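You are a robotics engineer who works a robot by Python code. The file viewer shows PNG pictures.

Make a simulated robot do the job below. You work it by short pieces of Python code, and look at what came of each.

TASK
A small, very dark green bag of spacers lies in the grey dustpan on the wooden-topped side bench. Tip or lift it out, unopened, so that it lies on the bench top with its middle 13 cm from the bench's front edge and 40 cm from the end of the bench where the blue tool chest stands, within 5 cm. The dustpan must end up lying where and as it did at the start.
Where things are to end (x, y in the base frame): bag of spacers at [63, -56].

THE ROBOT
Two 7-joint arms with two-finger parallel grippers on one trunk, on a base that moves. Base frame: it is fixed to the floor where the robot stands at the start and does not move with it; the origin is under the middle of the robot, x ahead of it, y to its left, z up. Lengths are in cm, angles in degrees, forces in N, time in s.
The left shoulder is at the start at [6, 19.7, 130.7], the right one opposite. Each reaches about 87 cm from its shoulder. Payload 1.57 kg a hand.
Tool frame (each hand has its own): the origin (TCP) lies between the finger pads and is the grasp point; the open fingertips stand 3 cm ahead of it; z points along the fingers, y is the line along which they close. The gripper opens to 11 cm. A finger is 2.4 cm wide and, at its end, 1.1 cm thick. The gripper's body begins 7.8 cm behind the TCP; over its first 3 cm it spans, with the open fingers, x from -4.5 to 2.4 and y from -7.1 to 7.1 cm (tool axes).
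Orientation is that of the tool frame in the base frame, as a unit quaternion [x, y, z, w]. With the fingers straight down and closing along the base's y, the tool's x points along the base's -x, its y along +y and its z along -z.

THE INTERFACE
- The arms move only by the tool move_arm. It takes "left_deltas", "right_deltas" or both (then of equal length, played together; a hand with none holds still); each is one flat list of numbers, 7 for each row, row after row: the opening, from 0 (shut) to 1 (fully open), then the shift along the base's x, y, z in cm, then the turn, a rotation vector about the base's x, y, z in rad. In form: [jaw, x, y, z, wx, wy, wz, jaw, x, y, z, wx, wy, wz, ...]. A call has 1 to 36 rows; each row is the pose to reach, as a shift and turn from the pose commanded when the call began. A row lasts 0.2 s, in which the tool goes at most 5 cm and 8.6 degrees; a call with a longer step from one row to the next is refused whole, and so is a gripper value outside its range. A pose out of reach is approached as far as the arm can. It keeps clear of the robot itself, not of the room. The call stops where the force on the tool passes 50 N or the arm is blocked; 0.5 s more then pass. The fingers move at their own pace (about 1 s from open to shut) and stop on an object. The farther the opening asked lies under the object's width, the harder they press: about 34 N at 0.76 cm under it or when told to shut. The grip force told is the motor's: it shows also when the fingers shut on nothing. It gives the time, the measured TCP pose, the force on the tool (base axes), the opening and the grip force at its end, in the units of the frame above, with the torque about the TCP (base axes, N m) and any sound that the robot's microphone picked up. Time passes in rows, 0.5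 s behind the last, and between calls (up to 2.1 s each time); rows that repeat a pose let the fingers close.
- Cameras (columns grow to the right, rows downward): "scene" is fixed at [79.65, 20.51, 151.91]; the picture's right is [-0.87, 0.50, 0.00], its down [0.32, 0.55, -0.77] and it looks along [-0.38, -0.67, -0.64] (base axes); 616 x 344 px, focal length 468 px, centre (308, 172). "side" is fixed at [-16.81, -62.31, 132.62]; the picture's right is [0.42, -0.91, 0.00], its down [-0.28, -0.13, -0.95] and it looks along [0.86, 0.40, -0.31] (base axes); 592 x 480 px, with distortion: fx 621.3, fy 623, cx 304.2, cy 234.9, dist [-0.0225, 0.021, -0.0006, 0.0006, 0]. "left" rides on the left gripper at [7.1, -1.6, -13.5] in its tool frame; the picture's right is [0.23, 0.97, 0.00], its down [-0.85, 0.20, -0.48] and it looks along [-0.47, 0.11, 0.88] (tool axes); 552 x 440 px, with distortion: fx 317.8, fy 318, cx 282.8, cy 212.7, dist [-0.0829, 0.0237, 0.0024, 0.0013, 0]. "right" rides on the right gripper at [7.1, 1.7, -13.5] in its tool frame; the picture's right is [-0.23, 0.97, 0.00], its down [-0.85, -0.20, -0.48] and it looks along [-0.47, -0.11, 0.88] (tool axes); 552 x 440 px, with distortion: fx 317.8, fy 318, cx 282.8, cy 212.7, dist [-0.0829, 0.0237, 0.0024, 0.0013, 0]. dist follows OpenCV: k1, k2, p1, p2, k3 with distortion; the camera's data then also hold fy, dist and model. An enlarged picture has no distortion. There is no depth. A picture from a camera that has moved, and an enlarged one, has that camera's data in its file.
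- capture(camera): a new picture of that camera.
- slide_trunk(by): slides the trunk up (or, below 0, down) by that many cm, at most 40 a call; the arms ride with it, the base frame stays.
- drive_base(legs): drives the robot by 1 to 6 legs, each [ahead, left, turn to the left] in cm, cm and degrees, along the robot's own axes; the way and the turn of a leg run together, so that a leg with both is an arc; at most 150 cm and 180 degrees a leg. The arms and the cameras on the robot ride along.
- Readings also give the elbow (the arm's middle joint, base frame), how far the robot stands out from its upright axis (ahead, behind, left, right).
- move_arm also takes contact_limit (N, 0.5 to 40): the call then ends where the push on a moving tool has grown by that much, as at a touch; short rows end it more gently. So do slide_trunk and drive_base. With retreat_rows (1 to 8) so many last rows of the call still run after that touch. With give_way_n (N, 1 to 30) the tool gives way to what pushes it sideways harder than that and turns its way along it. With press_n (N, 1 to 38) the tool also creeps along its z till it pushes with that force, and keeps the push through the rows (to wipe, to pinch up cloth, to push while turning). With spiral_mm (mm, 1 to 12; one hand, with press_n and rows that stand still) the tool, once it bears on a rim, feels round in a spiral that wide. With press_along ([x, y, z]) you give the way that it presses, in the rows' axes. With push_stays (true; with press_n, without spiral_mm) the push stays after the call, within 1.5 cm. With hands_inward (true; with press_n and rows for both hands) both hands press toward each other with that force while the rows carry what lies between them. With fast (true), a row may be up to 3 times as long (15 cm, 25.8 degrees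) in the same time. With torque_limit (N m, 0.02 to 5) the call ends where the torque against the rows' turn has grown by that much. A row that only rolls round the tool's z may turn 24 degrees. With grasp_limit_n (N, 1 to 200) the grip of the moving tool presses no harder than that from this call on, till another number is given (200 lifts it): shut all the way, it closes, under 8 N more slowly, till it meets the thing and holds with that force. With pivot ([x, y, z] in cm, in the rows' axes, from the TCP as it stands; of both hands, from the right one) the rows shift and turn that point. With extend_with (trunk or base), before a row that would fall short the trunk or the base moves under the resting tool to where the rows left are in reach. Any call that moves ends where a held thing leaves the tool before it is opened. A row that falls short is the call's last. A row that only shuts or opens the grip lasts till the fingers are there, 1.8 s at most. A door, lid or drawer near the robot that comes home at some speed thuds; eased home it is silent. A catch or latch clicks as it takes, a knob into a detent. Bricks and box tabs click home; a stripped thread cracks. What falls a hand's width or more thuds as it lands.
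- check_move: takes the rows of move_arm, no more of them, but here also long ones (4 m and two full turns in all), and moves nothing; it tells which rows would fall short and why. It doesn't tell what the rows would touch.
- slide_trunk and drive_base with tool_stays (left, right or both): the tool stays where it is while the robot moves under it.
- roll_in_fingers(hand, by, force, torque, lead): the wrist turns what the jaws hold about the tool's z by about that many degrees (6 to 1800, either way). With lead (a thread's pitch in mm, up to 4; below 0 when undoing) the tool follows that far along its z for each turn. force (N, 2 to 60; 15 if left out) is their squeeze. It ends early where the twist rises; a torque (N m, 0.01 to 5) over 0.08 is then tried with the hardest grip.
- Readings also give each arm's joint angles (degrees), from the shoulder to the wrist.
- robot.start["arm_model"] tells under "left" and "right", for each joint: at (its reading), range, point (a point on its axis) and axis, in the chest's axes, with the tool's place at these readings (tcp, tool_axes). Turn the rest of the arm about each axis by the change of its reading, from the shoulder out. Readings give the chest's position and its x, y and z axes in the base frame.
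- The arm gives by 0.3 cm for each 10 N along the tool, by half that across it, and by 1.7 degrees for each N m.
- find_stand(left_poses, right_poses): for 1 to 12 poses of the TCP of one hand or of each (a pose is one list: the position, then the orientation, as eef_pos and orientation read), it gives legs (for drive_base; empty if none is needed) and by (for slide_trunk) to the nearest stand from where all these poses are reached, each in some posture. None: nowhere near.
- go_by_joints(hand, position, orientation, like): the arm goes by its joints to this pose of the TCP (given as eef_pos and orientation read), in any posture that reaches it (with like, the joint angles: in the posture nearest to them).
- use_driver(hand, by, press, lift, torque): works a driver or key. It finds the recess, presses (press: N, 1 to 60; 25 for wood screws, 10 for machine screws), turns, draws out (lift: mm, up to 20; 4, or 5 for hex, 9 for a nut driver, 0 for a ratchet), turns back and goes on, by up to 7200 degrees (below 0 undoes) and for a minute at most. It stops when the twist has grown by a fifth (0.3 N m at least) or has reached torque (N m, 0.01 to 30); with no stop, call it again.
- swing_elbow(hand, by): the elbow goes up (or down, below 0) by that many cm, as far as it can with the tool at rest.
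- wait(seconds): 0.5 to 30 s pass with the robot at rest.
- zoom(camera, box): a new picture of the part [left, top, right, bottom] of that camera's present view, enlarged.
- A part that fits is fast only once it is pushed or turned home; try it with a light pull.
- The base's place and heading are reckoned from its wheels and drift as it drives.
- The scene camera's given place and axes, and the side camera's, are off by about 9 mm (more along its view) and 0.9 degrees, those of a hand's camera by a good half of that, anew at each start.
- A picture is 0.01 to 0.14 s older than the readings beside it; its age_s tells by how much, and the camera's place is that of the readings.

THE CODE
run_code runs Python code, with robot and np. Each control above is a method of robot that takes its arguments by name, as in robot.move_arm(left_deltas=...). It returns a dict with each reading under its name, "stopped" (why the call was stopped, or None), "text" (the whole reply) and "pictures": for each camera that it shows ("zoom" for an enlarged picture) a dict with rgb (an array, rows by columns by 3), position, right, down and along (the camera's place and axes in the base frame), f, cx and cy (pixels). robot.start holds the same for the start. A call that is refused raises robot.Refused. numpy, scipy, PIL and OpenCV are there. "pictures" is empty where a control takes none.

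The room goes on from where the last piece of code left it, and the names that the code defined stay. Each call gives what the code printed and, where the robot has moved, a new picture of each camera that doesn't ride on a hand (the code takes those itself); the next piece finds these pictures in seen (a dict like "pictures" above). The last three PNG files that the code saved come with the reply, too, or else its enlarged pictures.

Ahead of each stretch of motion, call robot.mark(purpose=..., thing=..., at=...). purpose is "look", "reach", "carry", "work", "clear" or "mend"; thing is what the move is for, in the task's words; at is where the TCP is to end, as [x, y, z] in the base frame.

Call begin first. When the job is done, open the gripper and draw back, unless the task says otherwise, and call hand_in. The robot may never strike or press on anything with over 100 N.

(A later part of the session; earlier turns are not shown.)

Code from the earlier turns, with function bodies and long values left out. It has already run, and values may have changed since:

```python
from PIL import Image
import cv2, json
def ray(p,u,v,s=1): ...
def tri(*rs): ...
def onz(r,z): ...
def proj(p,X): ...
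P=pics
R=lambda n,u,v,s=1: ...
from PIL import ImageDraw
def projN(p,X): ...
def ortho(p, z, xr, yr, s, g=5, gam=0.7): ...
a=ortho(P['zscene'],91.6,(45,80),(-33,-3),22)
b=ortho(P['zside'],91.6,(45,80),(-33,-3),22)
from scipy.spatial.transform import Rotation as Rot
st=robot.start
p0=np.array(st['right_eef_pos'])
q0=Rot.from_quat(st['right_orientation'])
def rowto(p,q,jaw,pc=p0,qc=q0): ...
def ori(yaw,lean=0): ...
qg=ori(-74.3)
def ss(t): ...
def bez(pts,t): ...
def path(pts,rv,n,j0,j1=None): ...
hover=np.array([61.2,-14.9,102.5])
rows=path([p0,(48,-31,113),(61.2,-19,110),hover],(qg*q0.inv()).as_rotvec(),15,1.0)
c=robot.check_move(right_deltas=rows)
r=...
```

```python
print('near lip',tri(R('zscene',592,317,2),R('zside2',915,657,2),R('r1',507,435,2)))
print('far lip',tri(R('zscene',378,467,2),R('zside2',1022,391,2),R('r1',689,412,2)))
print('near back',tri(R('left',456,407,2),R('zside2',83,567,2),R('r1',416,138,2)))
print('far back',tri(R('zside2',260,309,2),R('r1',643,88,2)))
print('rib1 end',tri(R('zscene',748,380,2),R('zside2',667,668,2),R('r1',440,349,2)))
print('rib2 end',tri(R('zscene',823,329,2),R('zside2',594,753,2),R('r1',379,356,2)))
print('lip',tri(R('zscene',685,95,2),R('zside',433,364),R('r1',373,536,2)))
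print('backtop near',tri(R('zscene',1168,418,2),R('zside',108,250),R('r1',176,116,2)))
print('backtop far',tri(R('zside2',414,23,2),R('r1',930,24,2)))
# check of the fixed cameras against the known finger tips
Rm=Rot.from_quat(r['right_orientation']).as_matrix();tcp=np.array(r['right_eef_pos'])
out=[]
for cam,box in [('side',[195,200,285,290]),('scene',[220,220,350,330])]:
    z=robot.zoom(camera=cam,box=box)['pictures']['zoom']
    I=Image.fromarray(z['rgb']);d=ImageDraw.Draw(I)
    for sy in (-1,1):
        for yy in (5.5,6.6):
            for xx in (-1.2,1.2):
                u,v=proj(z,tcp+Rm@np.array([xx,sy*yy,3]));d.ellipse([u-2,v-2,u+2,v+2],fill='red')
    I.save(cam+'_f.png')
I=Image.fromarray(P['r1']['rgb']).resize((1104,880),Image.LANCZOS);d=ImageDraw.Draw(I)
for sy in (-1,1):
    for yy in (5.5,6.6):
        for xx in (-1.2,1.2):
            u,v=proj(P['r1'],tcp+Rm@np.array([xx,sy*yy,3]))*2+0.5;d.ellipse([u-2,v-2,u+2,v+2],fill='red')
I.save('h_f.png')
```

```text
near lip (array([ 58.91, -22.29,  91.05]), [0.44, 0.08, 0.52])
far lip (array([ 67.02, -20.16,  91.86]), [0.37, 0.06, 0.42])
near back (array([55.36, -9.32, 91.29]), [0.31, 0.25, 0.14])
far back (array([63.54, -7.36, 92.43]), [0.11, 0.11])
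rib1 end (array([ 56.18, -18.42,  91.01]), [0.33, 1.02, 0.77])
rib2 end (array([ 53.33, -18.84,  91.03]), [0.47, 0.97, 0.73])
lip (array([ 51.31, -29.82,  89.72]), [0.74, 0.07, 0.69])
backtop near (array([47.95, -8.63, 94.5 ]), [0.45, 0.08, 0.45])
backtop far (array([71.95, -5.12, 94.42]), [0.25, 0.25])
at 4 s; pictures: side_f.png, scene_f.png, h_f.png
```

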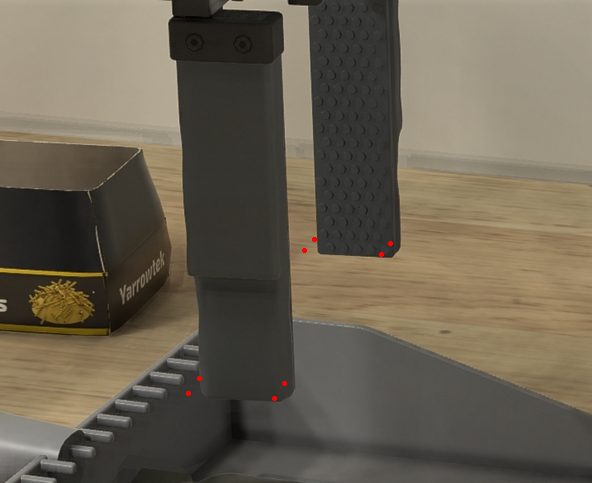

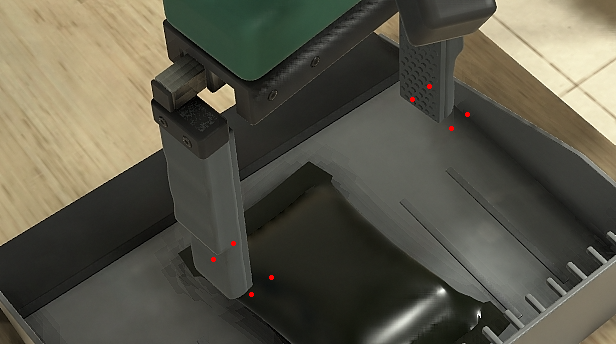

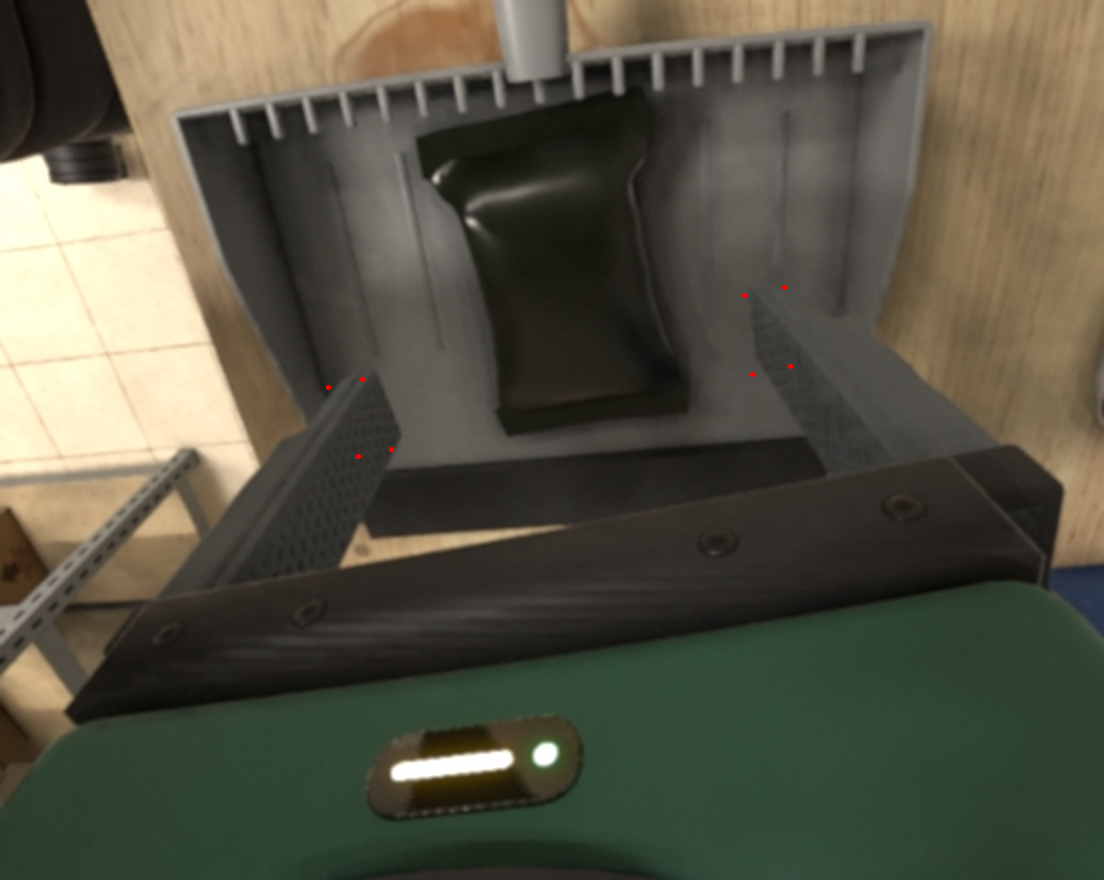

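```python
robot.mark(purpose='reach',thing='bag of spacers',at=[60.9,-14.6,93.5])
zs=[-1,-2.5,-4,-5.5,-6.7,-7.5,-8.0,-8.3,-8.55,-8.8,-9.0,-9.2,-9.4,-9.6,-9.8]
rows=[]
for z in zs:
    f=min(1,-z/5.5)
    rows+=[1-0.06*f,-0.05*f,0.2*f,z,0,0,0]
rows+=[0.94,-0.05,0.2,-9.8+0.3,0,0,0]
r=robot.move_arm(right_deltas=rows,contact_limit=3.5,retreat_rows=1);print(r['text'])
p=robot.capture(camera='right')['pictures']['right'];P['r2']=p
Image.fromarray((255*(p['rgb']/255.)**0.7).astype(np.uint8)).resize((1104,880),Image.LANCZOS).save('r1.png')
z=robot.zoom(camera='side',box=[185,260,305,350])['pictures']['zoom']
Image.fromarray((255*(z['rgb']/255.)**0.7).astype(np.uint8)).save('zs.png')
```

```text
t: 9.9
left_eef_pos: [44.78, -5.06, 110.11]
left_orientation: [0.0, 1.0, 0.0, -0.001]
left_ft_force: [-1.3, -0.3, -0.1]
left_torque: [-0.02, 0.01, 0.01]
left_gripper_width: 10.99
left_grip_force: 0.1
left_joint angles: [-28.0, 36.3, 6.4, 98.3, -5.4, 45.6, 36.9]
left_elbow: [24.68, 9.49, 153.84]
right_eef_pos: [61.05, -14.53, 93.82]
right_orientation: [0.604, 0.797, -0.003, -0.002]
right_ft_force: [-0.3, -0.2, 1.0]
right_torque: [0.01, 0.01, -0.03]
right_gripper_width: 10.31
right_grip_force: 0.1
right_joint angles: [-13.7, 72.5, -15.5, 63.1, 20.2, 47.1, 69.2]
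right_elbow: [36.03, -13.3, 137.41]
right joints allow a turn about the tool's z of: [0.0, -280.0]
a touch in row 13; it went on from row 16
trunk travel left (down, up): [-80.4, 18.6]
robot x, y, heading: [0.17, -0.03, -0.2]
stands out: [68.0, 28.9, 28.7, 27.9]
chest position: [0.41, -0.06, 130.91]
chest axes: [[1.0, 0.0, -0.0028], [0.0, 1.0, 0.0005], [0.0028, -0.0005, 1.0]]
at 10 s; pictures: scene, side, r1.png, zs.png
```

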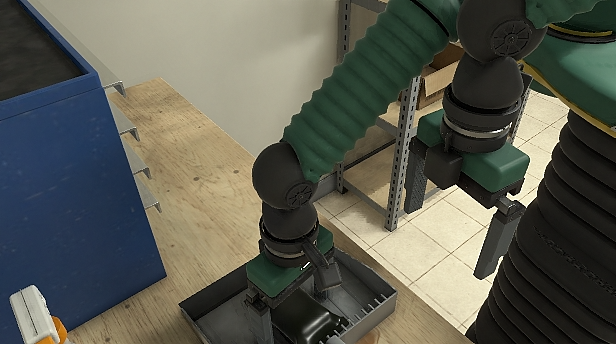

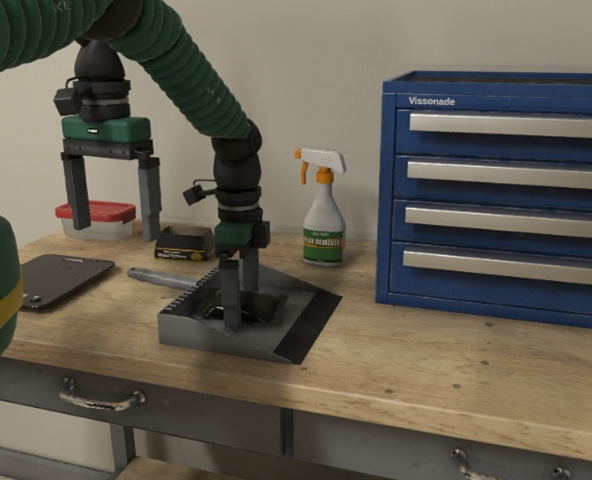

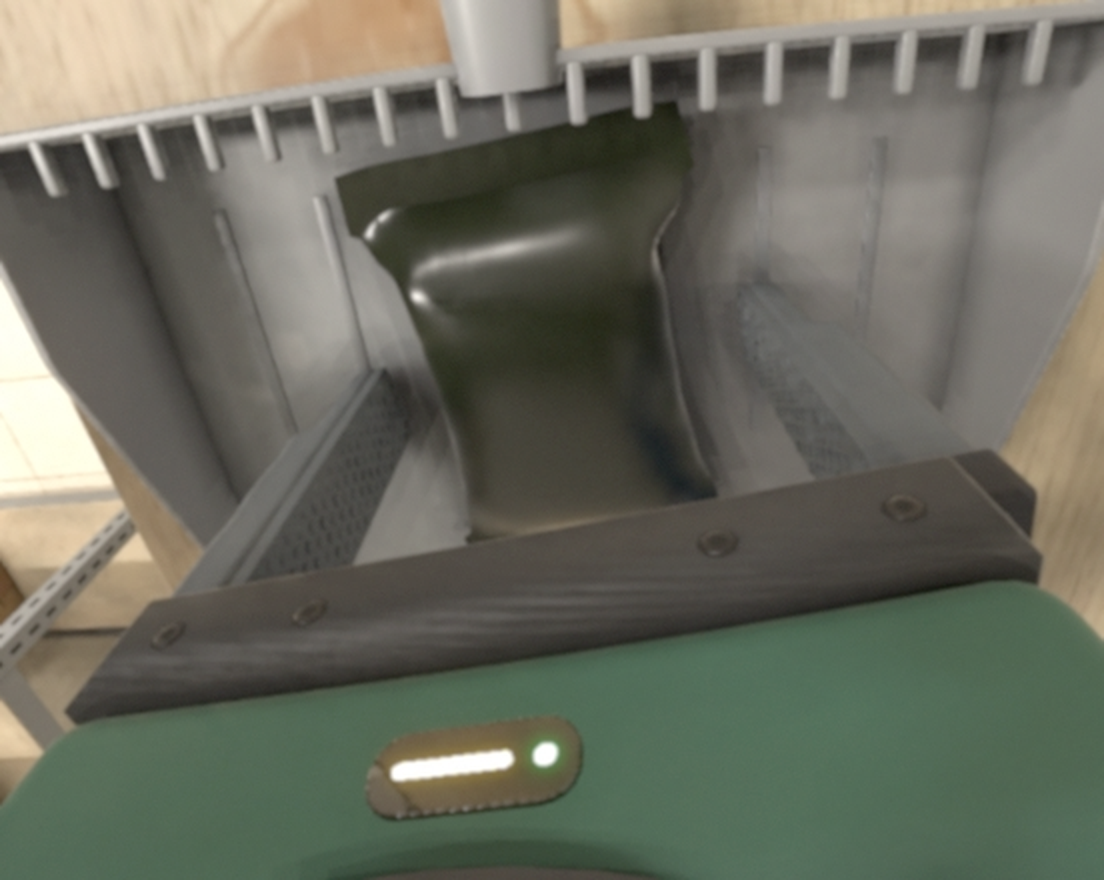

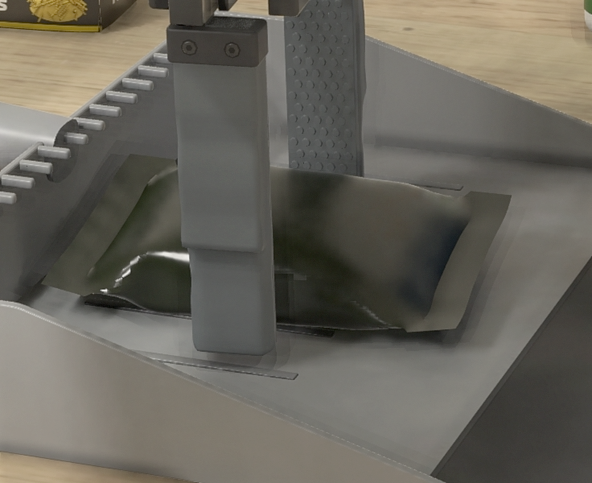

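```python
robot.mark(purpose='reach',thing='bag of spacers',at=[60.8,-14.6,93.7])
rows=[0.85,-0.25,-0.07,-0.08,0,0,0]+[0,-0.25,-0.07,-0.08,0,0,0]*5
r=robot.move_arm(right_deltas=rows,grasp_limit_n=12);print(r['text'])
p=robot.capture(camera='right')['pictures']['right'];P['r3']=p
Image.fromarray((255*(p['rgb']/255.)**0.7).astype(np.uint8)).resize((1104,880),Image.LANCZOS).save('r1.png')
z=robot.zoom(camera='side',box=[185,260,305,350])['pictures']['zoom']
Image.fromarray((255*(z['rgb']/255.)**0.7).astype(np.uint8)).save('zs.png')
```

```text
t: 16.0
left_eef_pos: [44.74, -5.04, 110.13]
left_orientation: [0.0, 1.0, 0.0, -0.001]
left_ft_force: [-0.2, 0.1, -1.1]
left_mean force: [0.07, 0.02, 0.11]
left_torque: [0.01, -0.02, 0.0]
left_gripper_width: 10.99
left_grip_force: 0.1
left_joint angles: [-28.0, 36.4, 6.4, 98.3, -5.4, 45.6, 36.9]
left_elbow: [24.65, 9.34, 153.8]
right_eef_pos: [60.7, -14.63, 93.93]
right_orientation: [0.604, 0.797, -0.001, 0.002]
right_ft_force: [0.0, -0.1, 6.1]
right_mean force: [0.18, 0.01, 4.52]
right_torque: [0.01, -0.04, 0.04]
right_gripper_width: 2.77
right_grip_force: 9.9
right_joint angles: [-14.0, 71.6, -15.5, 64.6, 20.1, 46.0, 69.1]
right_elbow: [36.11, -13.26, 137.8]
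right joints allow a turn about the tool's z of: [0.0, -280.0]
trunk travel left (down, up): [-80.4, 18.6]
robot x, y, heading: [0.17, -0.03, -0.2]
stands out: [66.8, 28.9, 28.7, 27.9]
chest position: [0.33, -0.06, 130.83]
chest axes: [[1.0, 0.0, -0.0021], [0.0, 1.0, 0.0004], [0.0021, -0.0004, 1.0]]
at 16 s; pictures: scene, side, r1.png, zs.png
```

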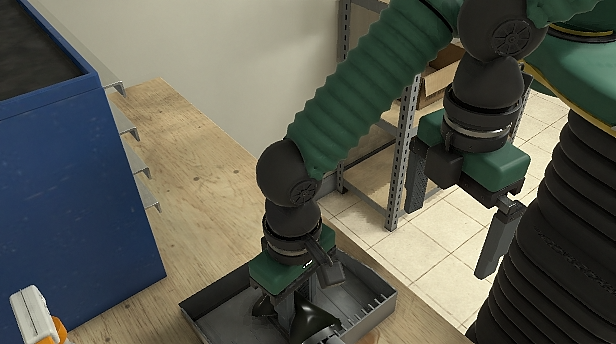

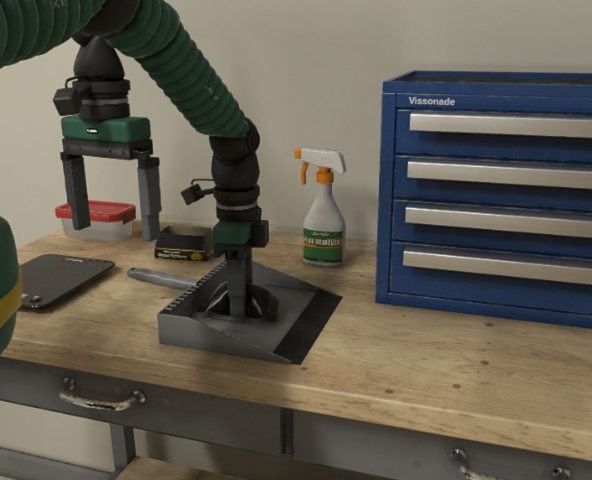

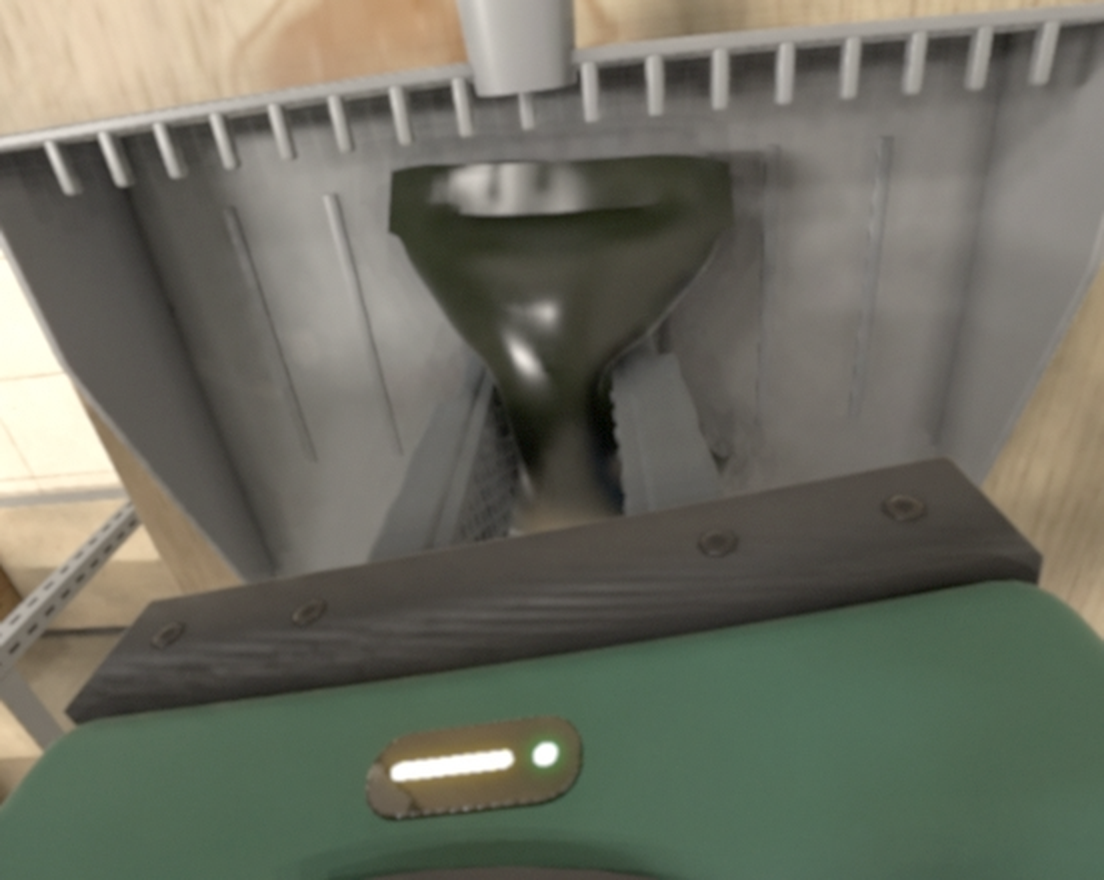

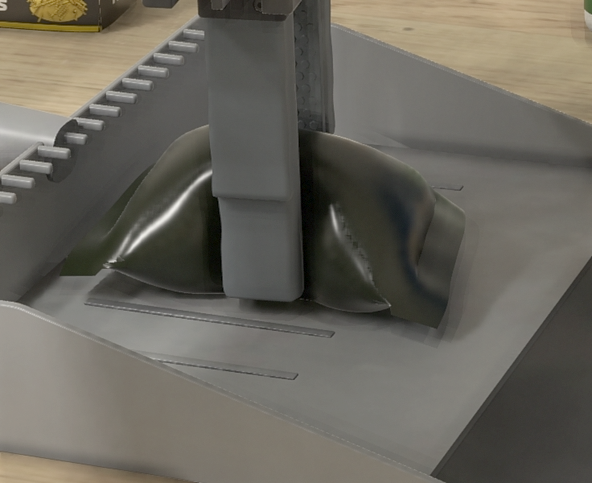

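```python
robot.mark(purpose='carry',thing='bag of spacers',at=[63,-56,93.6])
pc=np.array([60.8,-14.63,93.8])
rows=path([pc,(60.8,-15.5,100),(60.3,-19,101.5),(59,-29,101.5)],(0,0,0),12,0.0)
c=robot.check_move(right_deltas=rows);print(c['text'])
if 'every row is in reach' in c['text']:
    r=robot.move_arm(right_deltas=rows);print(r['text'])
    p=robot.capture(camera='right')['pictures']['right'];P['r4']=p
    Image.fromarray((255*(p['rgb']/255.)**0.7).astype(np.uint8)).resize((1104,880),Image.LANCZOS).save('r1.png')
    z=robot.zoom(camera='side',box=[140,200,400,390])['pictures']['zoom']
    Image.fromarray((255*(z['rgb']/255.)**0.7).astype(np.uint8)).save('zs.png')
    for leg in [(4,-22),(4,-25),(4,-28)]:
        print(leg,robot.check_move(right_deltas=[0,63-leg[0]-59,-56-leg[1]+29,-2,0,0,0, 0,63-leg[0]-59,-56-leg[1]+29,-8.5,0,0,0])['text'])
```

```text
max step 2.34 0.0
every row is in reach
t: 19.7
left_eef_pos: [44.79, -5.11, 110.11]
left_orientation: [0.0, 1.0, 0.0, -0.001]
left_ft_force: [1.4, 0.1, -0.5]
left_torque: [0.02, 0.0, 0.0]
left_gripper_width: 10.99
left_grip_force: 0.0
left_joint angles: [-28.0, 36.3, 6.4, 98.4, -5.4, 45.6, 36.9]
left_elbow: [24.54, 9.6, 153.94]
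right_eef_pos: [58.9, -28.82, 101.46]
right_orientation: [0.605, 0.796, -0.001, 0.0]
right_ft_force: [0.0, -0.1, 0.1]
right_torque: [-0.01, -0.04, -0.04]
right_gripper_width: 2.66
right_grip_force: 9.7
right_joint angles: [-0.1, 59.0, -16.2, 74.8, 18.3, 48.5, 53.7]
right_elbow: [34.86, -20.79, 144.03]
right joints allow a turn about the tool's z of: [140.0, -270.0]
trunk travel left (down, up): [-80.4, 18.6]
robot x, y, heading: [0.17, -0.03, -0.2]
stands out: [65.0, 28.9, 28.6, 33.6]
chest position: [0.25, -0.11, 130.85]
chest axes: [[1.0, 0.0, -0.0028], [0.0, 1.0, 0.0012], [0.0028, -0.0012, 1.0]]
(4, -22) every row is in reach
(4, -25) every row is in reach
(4, -28) every row is in reach
at 23 s; pictures: scene, side, r1.png, zs.png
```

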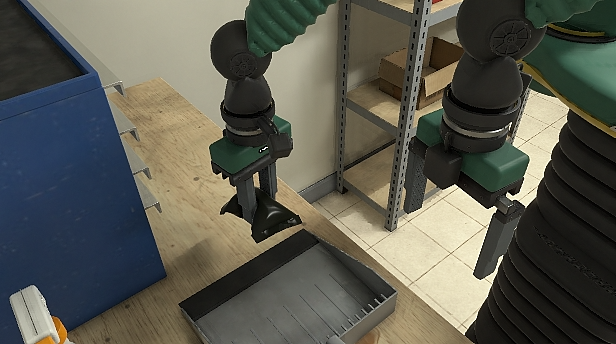

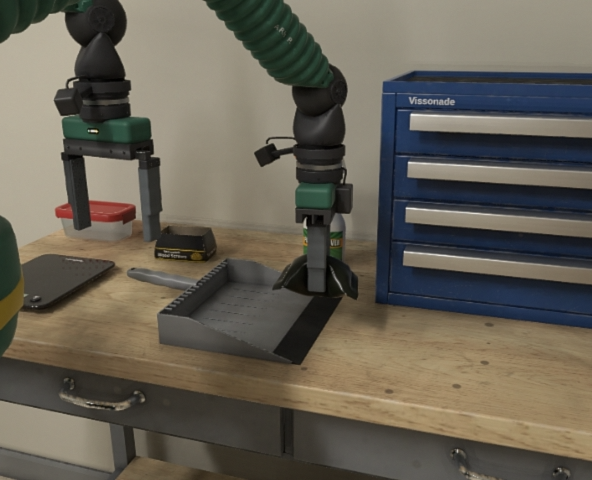

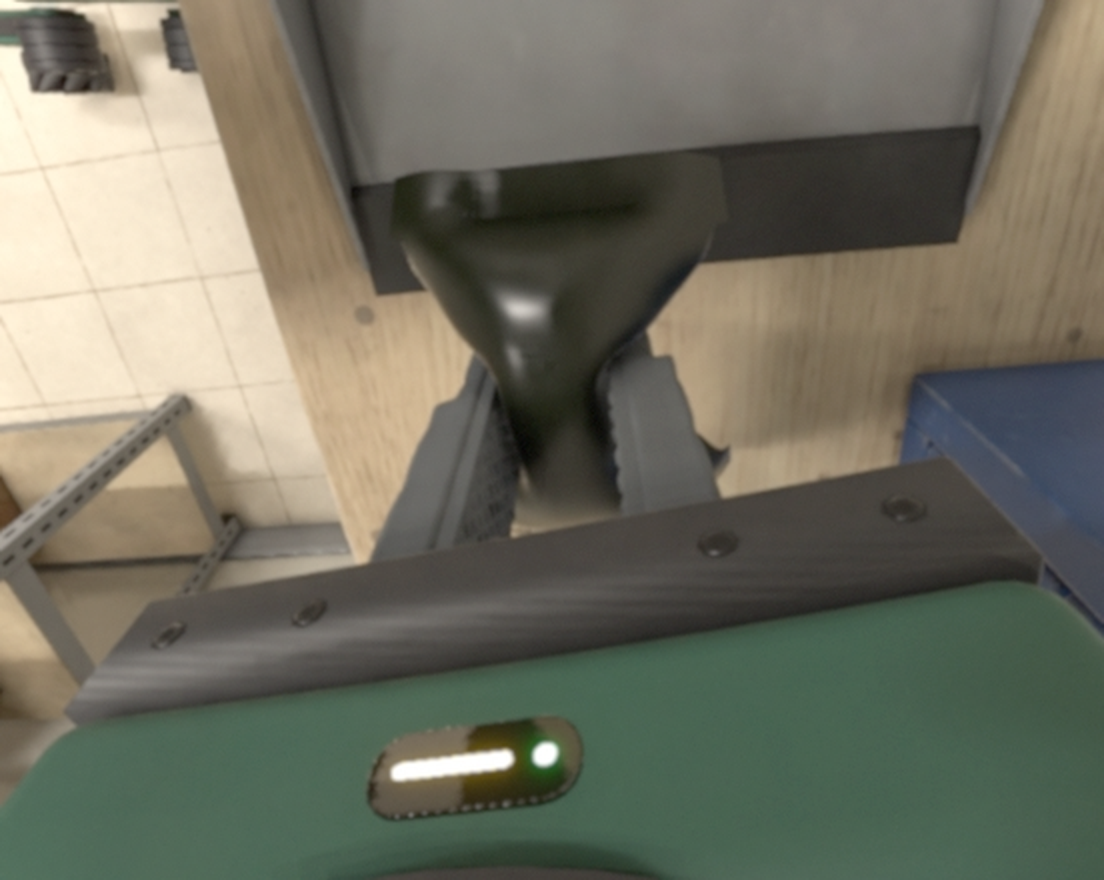

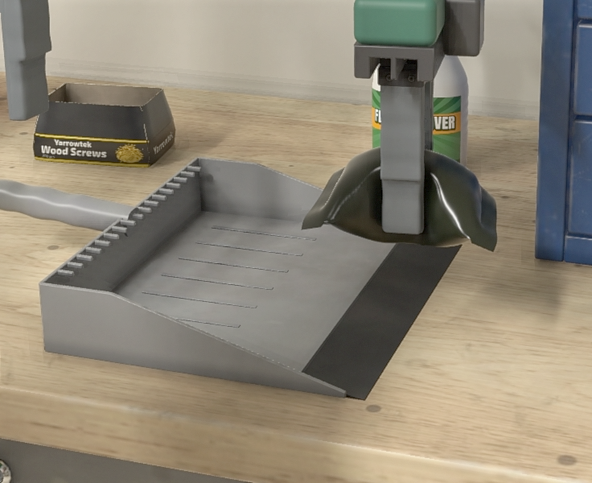

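```python
robot.mark(purpose='carry',thing='bag of spacers',at=[63,-56,93.6])
r=robot.drive_base(legs=[[3.5,-25,0]]);print(r['text'])
p=robot.capture(camera='right')['pictures']['right'];P['r5']=p
Image.fromarray((255*(p['rgb']/255.)**0.7).astype(np.uint8)).resize((1104,880),Image.LANCZOS).save('r1.png')
Rm=Rot.from_quat(r['right_orientation']).as_matrix();tcp=np.array(r['right_eef_pos']);w=r['right_gripper_width']/2
for cam,box in [('side',[420,220,580,350]),('scene',[110,50,260,170])]:
    z=robot.zoom(camera=cam,box=box)['pictures']['zoom']
    I=Image.fromarray((255*(z['rgb']/255.)**0.7).astype(np.uint8));d=ImageDraw.Draw(I)
    for sy in (-1,1):
        for yy in (w,w+1.1):
            for xx in (-1.2,1.2):
                u,v=proj(z,tcp+Rm@np.array([xx,sy*yy,3]));d.ellipse([u-2,v-2,u+2,v+2],fill='red')
    I.save(cam+'_f.png')
```

```text
t: 25.7
left_eef_pos: [48.07, -31.2, 110.09]
left_orientation: [0.003, 1.0, 0.002, -0.001]
left_ft_force: [-0.1, 0.1, -0.1]
left_torque: [-0.04, 0.01, 0.03]
left_gripper_width: 10.99
left_grip_force: 0.0
left_joint angles: [-28.1, 36.4, 6.3, 98.3, -5.4, 45.6, 36.9]
left_elbow: [27.96, -16.49, 153.78]
right_eef_pos: [61.97, -54.93, 101.51]
right_orientation: [0.607, 0.795, -0.001, -0.001]
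right_ft_force: [0.2, -0.5, -0.8]
right_torque: [0.02, -0.03, -0.02]
right_gripper_width: 2.64
right_grip_force: 10.1
right_joint angles: [0.0, 59.1, -16.1, 74.7, 18.4, 48.7, 53.6]
right_elbow: [37.7, -46.44, 144.07]
trunk travel left (down, up): [-80.4, 18.6]
robot x, y, heading: [3.1, -25.41, -0.3]
stands out: [64.9, 30.8, 29.2, 33.8]
chest position: [3.59, -25.99, 130.97]
chest axes: [[1.0, -0.0049, -0.0028], [0.0049, 1.0, 0.0023], [0.0028, -0.0024, 1.0]]
at 28 s; pictures: scene, side, r1.png, side_f.png, scene_f.png
```

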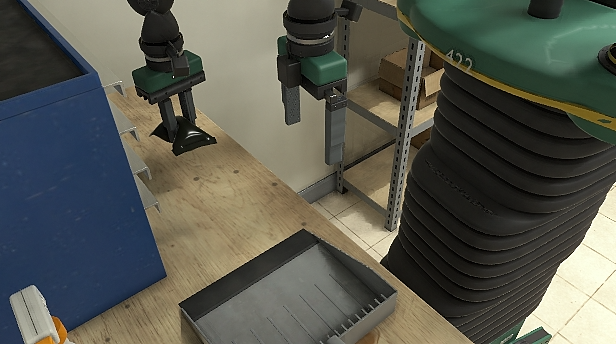

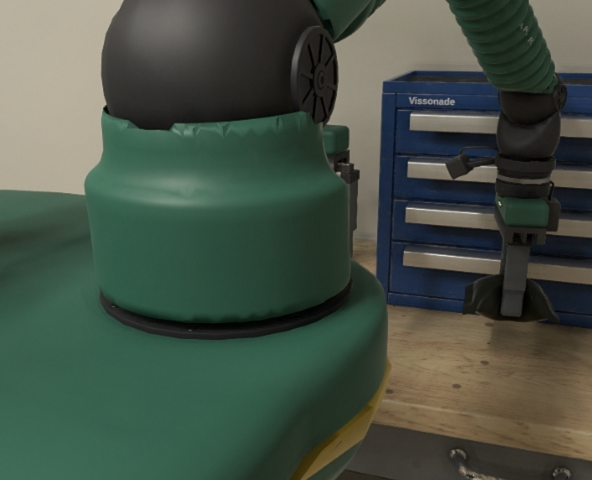

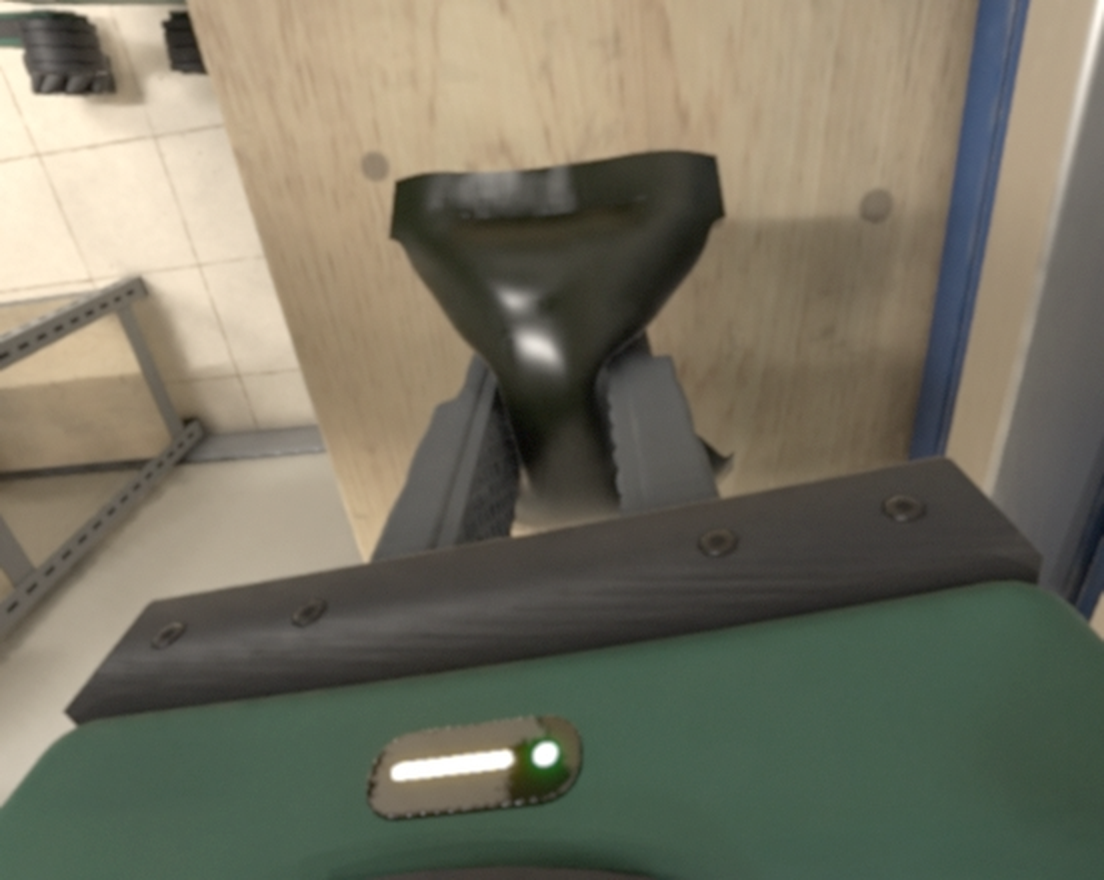

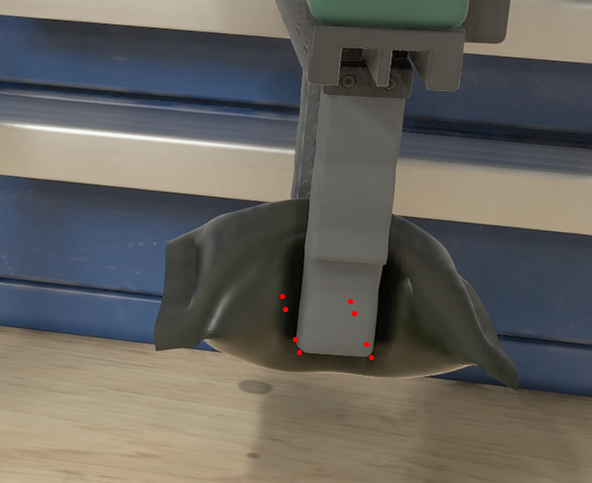

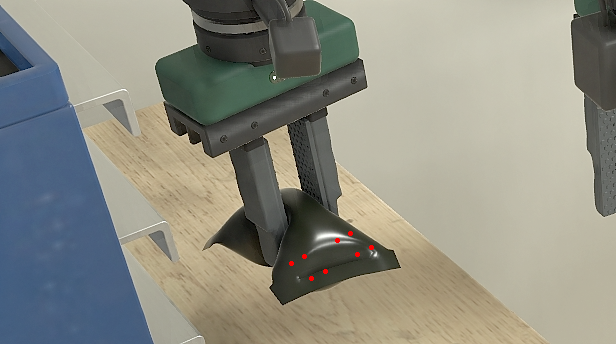

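```python
robot.mark(purpose='carry',thing='bag of spacers',at=[63,-56,93.8])
zs=[-0.8,-2.2,-3.6,-5,-6,-6.6,-7.0,-7.3,-7.55,-7.8]
rows=[]
for z in zs:
    f=min(1,-z/5)
    rows+=[0,1.0*f,-1.0*f,z,0,0,0]
r=robot.move_arm(right_deltas=rows,contact_limit=3);print(r['text'])
z=robot.zoom(camera='side',box=[440,270,590,390])['pictures']['zoom']
Image.fromarray((255*(z['rgb']/255.)**0.7).astype(np.uint8)).save('zs.png')
```

```text
t: 33.0
left_eef_pos: [47.89, -30.96, 110.19]
left_orientation: [0.003, 1.0, 0.001, -0.001]
left_ft_force: [0.3, 0.4, 0.1]
left_torque: [-0.01, -0.01, 0.01]
left_gripper_width: 10.99
left_grip_force: 0.1
left_joint angles: [-28.0, 36.4, 6.4, 98.3, -5.4, 45.6, 36.9]
left_elbow: [27.88, -16.4, 153.8]
right_eef_pos: [63.16, -55.9, 94.04]
right_orientation: [0.606, 0.795, 0.001, 0.0]
right_ft_force: [0.4, 0.0, 1.7]
right_torque: [0.03, -0.07, 0.04]
right_gripper_width: 2.57
right_grip_force: 10.7
right_joint angles: [2.7, 70.7, -14.6, 66.1, 19.4, 45.3, 53.0]
right_elbow: [39.68, -47.85, 137.88]
right joints allow a turn about the tool's z of: [140.0, -260.0]
trunk travel left (down, up): [-80.4, 18.6]
robot x, y, heading: [3.1, -25.36, -0.3]
stands out: [65.9, 30.8, 29.3, 34.9]
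chest position: [3.67, -25.73, 130.87]
chest axes: [[1.0, -0.0048, -0.0026], [0.0048, 1.0, 0.001], [0.0026, -0.001, 1.0]]
stopped in row 10 (right hand): the force on the tool changed by as much as was asked; the commanded pose now lies on the row's line, as far along as the tool got
at 34 s; pictures: scene, side, zs.png
```

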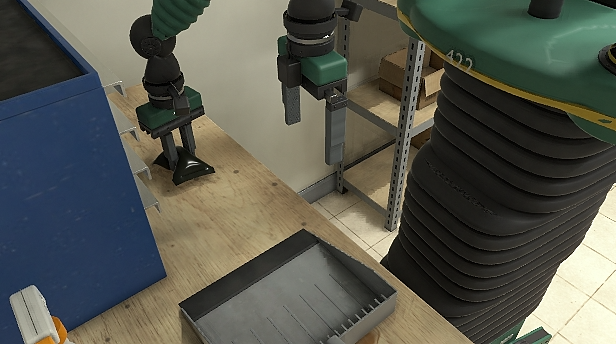

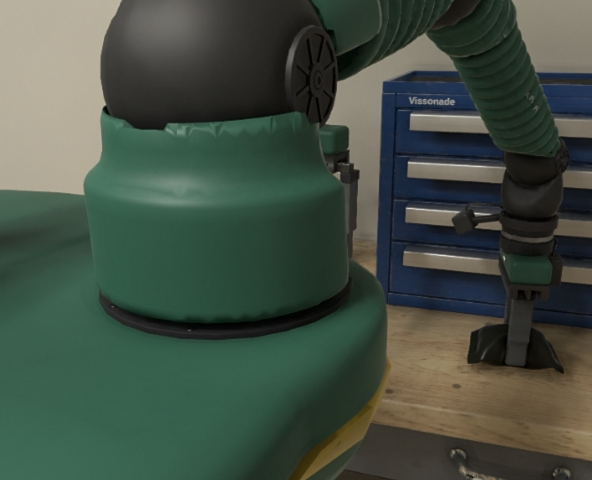

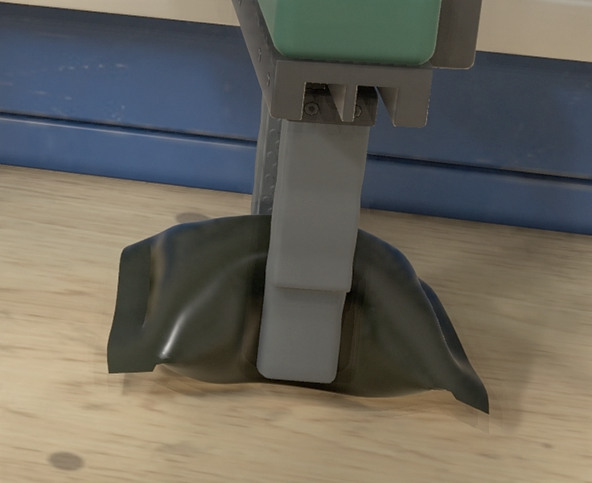

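```python
robot.mark(purpose='clear',thing='bag of spacers',at=[55,-53,111])
pc=np.array([63.16,-55.9,94.04])
rows=[0.4,0,0,0,0,0,0, 0.6,0,0,0,0,0,0, 0.8,0,0,0,0,0,0, 0.95,0,0,0,0,0,0, 0.95,0,0,0.1,0,0,0]
rows+=path([pc,(63.16,-55.9,103),(62,-55.5,108),(55,-53,111)],(0,0,0),10,0.95,1.0)
c=robot.check_move(right_deltas=rows);print(c['text'])
if 'every row is in reach' in c['text']:
    r=robot.move_arm(right_deltas=rows);print(r['text'])
    p=robot.capture(camera='right')['pictures']['right'];P['r6']=p
    Image.fromarray((255*(p['rgb']/255.)**0.7).astype(np.uint8)).resize((1104,880),Image.LANCZOS).save('r1.png')
    z=robot.zoom(camera='side',box=[440,280,590,400])['pictures']['zoom'];P['e_side']=z
    Image.fromarray((255*(z['rgb']/255.)**0.7).astype(np.uint8)).save('zs.png')
    z=robot.zoom(camera='scene',box=[110,120,260,205])['pictures']['zoom'];P['e_scene']=z
    Image.fromarray((255*(z['rgb']/255.)**0.7).astype(np.uint8)).save('zsc.png')
```

```text
max step 2.84 0.0
every row is in reach
t: 38.3
left_eef_pos: [47.89, -30.97, 110.21]
left_orientation: [0.003, 1.0, 0.001, -0.001]
left_ft_force: [-0.6, 0.3, -0.4]
left_torque: [-0.01, -0.05, -0.03]
left_gripper_width: 10.99
left_grip_force: 0.0
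left_joint angles: [-28.0, 36.4, 6.4, 98.2, -5.4, 45.7, 36.9]
left_elbow: [27.88, -16.4, 153.8]
right_eef_pos: [54.88, -52.9, 111.02]
right_orientation: [0.607, 0.795, -0.002, -0.001]
right_ft_force: [-0.2, 0.2, 0.5]
right_torque: [-0.04, 0.02, 0.0]
right_gripper_width: 10.88
right_grip_force: 0.0
right_joint angles: [-5.2, 37.2, -18.9, 97.5, 15.0, 47.9, 54.2]
right_elbow: [30.62, -44.74, 153.59]
right joints allow a turn about the tool's z of: [140.0, -280.0]
trunk travel left (down, up): [-80.4, 18.6]
robot x, y, heading: [3.1, -25.36, -0.3]
stands out: [58.8, 30.9, 29.3, 31.8]
chest position: [3.64, -25.73, 130.87]
chest axes: [[1.0, -0.0048, -0.0023], [0.0048, 1.0, 0.001], [0.0023, -0.001, 1.0]]
at 38 s; pictures: scene, side, r1.png, zs.png, zsc.png
```

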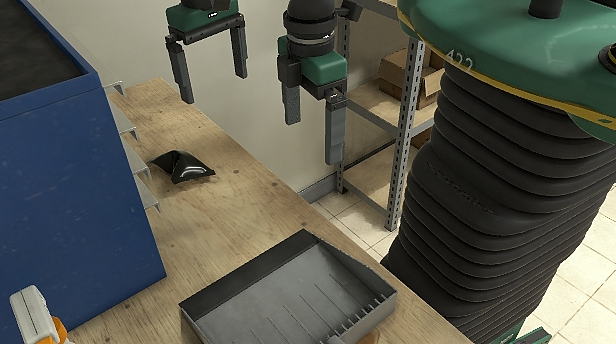

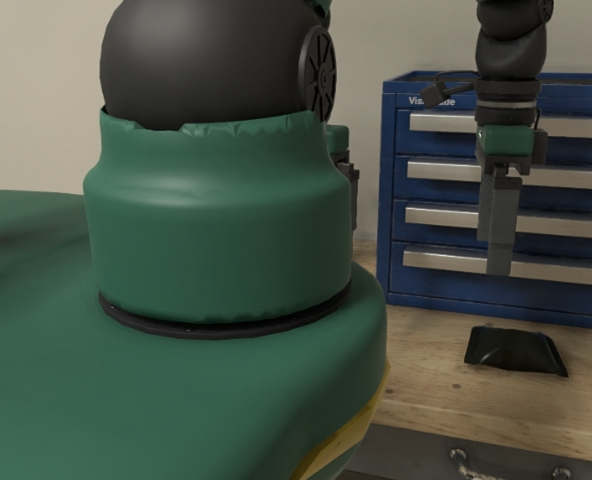

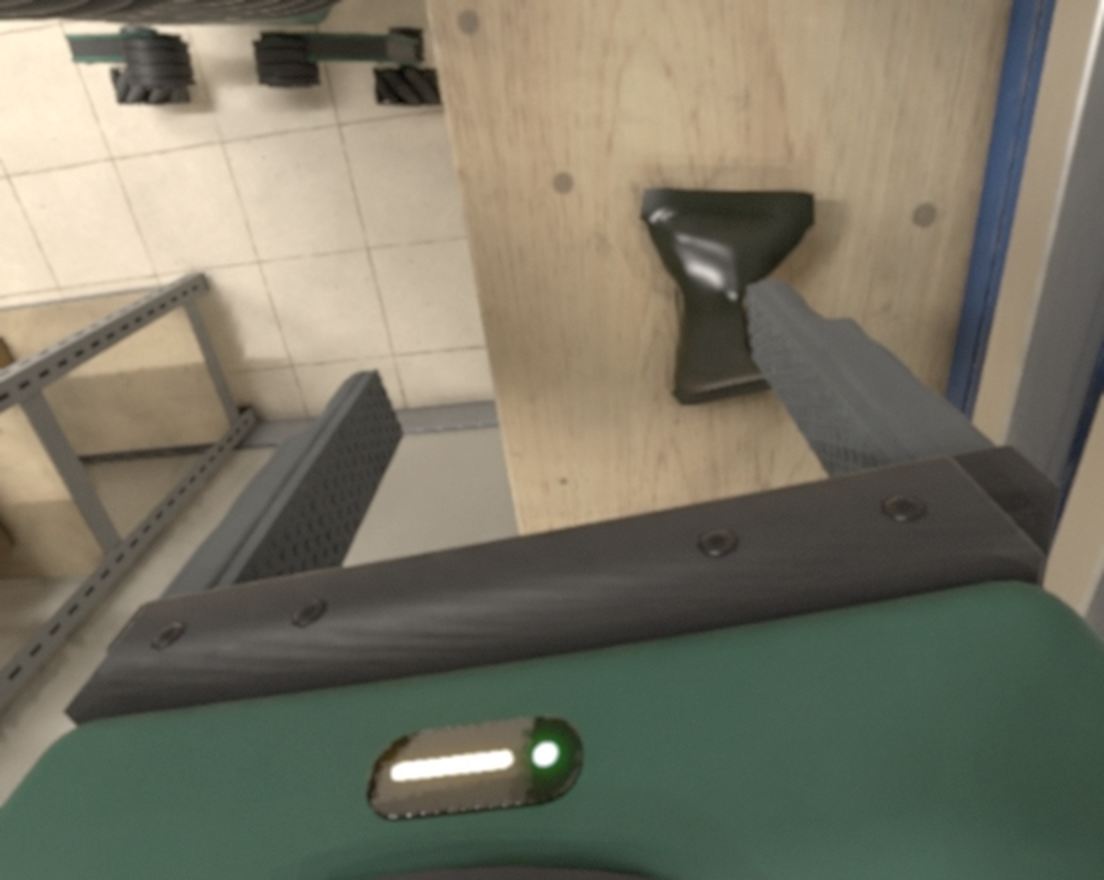

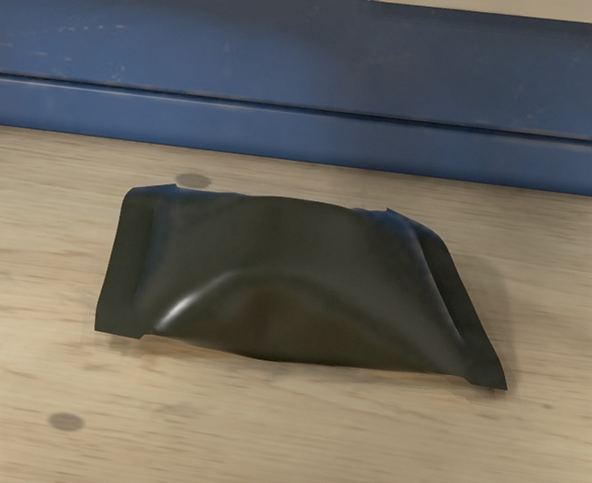

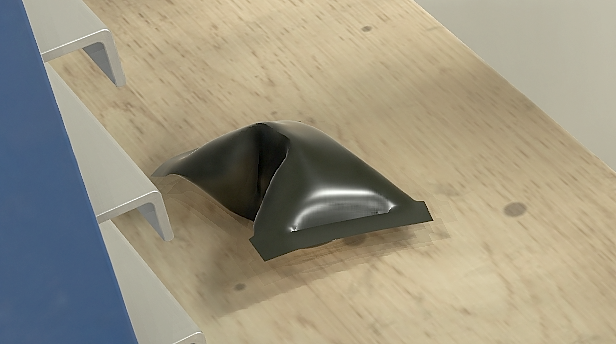

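```python
a,e=tri(R('e_side',95,330),R('e_scene',433,220),R('r6',643,190,2));print('near +y',a,e)
b,e=tri(R('e_side',132,188),R('e_scene',264,261),R('r6',812,193,2));print('far +y',b,e)
c,e=tri(R('e_side',507,390),R('r6',683,404,2));print('near -y',c,e)
d_=onz(R('e_scene',150,176),91.5);print('far -y',d_)
m=(a+b+c+d_)/4;print('middle',m)
e1=onz(R('r6',445,120,2),90.1);e2=onz(R('r6',517,520,2),90.1);u=(e2-e1)[:2];u/=np.linalg.norm(u)
print('from front edge',abs(u[0]*(m-e1)[1]-u[1]*(m-e1)[0]))
print('from end (scene, right cam)',(np.array([57.2,-99.7])-m[:2])@u,(np.array([54.1,-91.2])-m[:2])@u)
z=robot.zoom(camera='scene',box=[170,215,410,344])['pictures']['zoom']
Image.fromarray(np.vstack([P['zscene']['rgb'],z['rgb']])).save('cmp.png')
z=robot.zoom(camera='scene',box=[140,140,225,190])['pictures']['zoom']
Image.fromarray((255*(z['rgb']/255.)**0.5).astype(np.uint8)).resize((1232,688),Image.LANCZOS).save('zsc.png')
z=robot.zoom(camera='right',box=[300,80,430,215])['pictures']['zoom']
Image.fromarray((255*(z['rgb']/255.)**0.55).astype(np.uint8)).save('zr.png')
```

```text
near +y [ 59.16 -50.45  91.16] [0.3, 0.85, 0.62]
far +y [ 67.53 -50.    92.49] [0.15, 0.93, 0.8]
near -y [ 62.59 -63.05  89.72] [0.36, 0.36]
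far -y [ 70.97 -61.45  91.5 ]
middle [ 65.0625 -56.2375  91.2175]
from front edge 14.863407056585903
from end (scene, right cam) 41.843949185530235 32.98179666290091
at 38 s; pictures: cmp.png, zsc.png, zr.png
```

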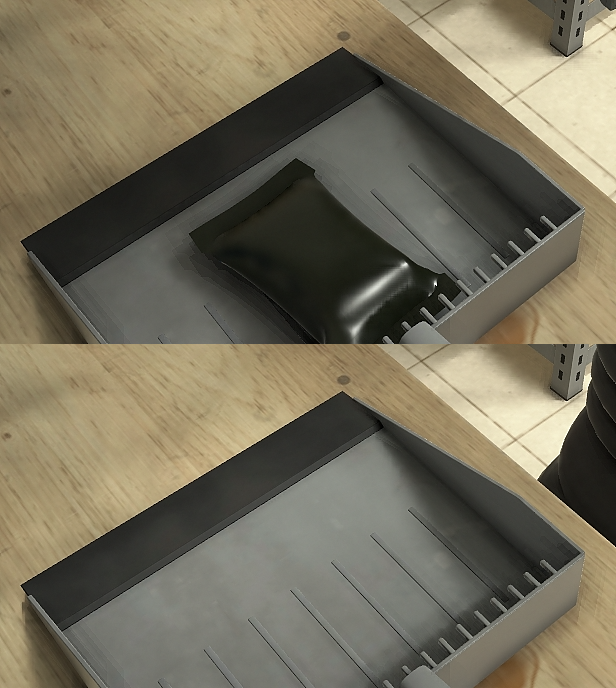

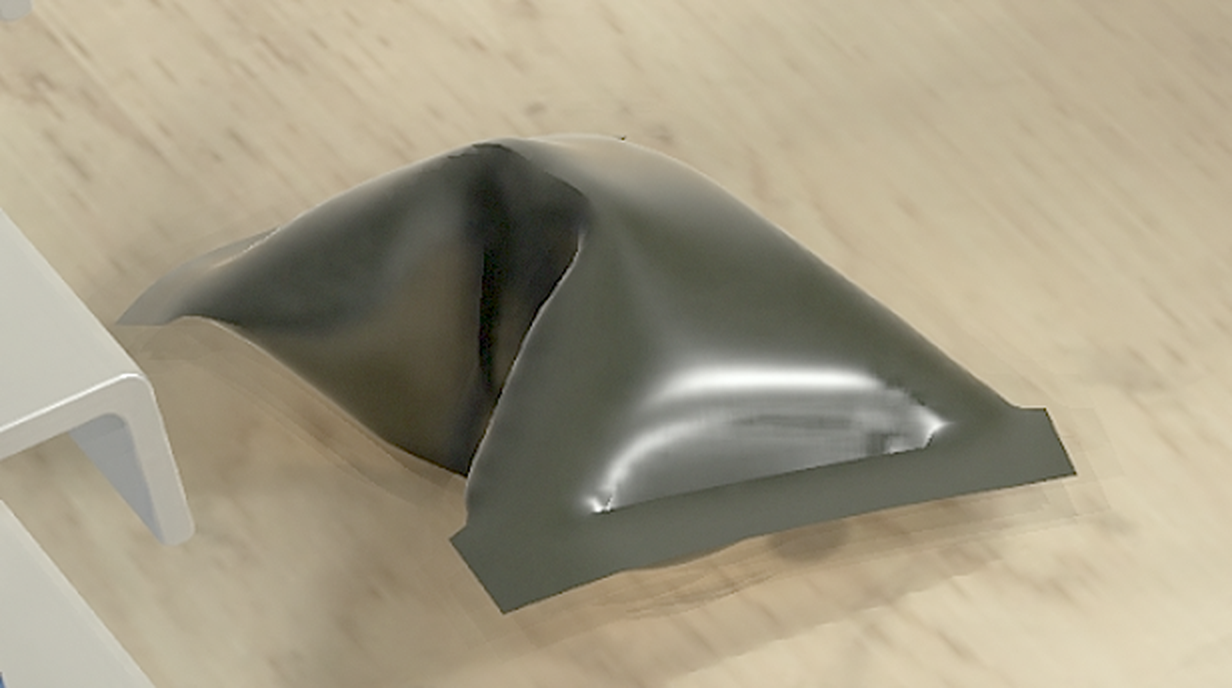

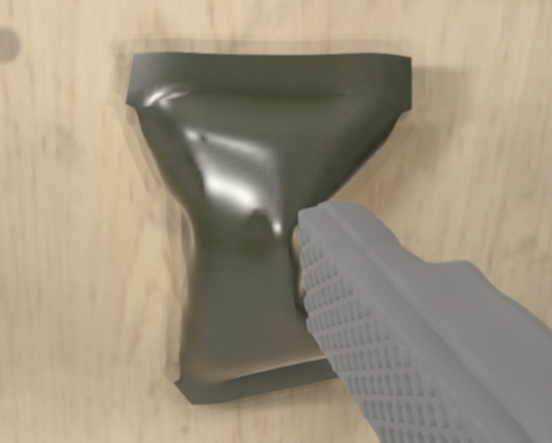

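Request:
hand_in()

```text
Handed in.
```

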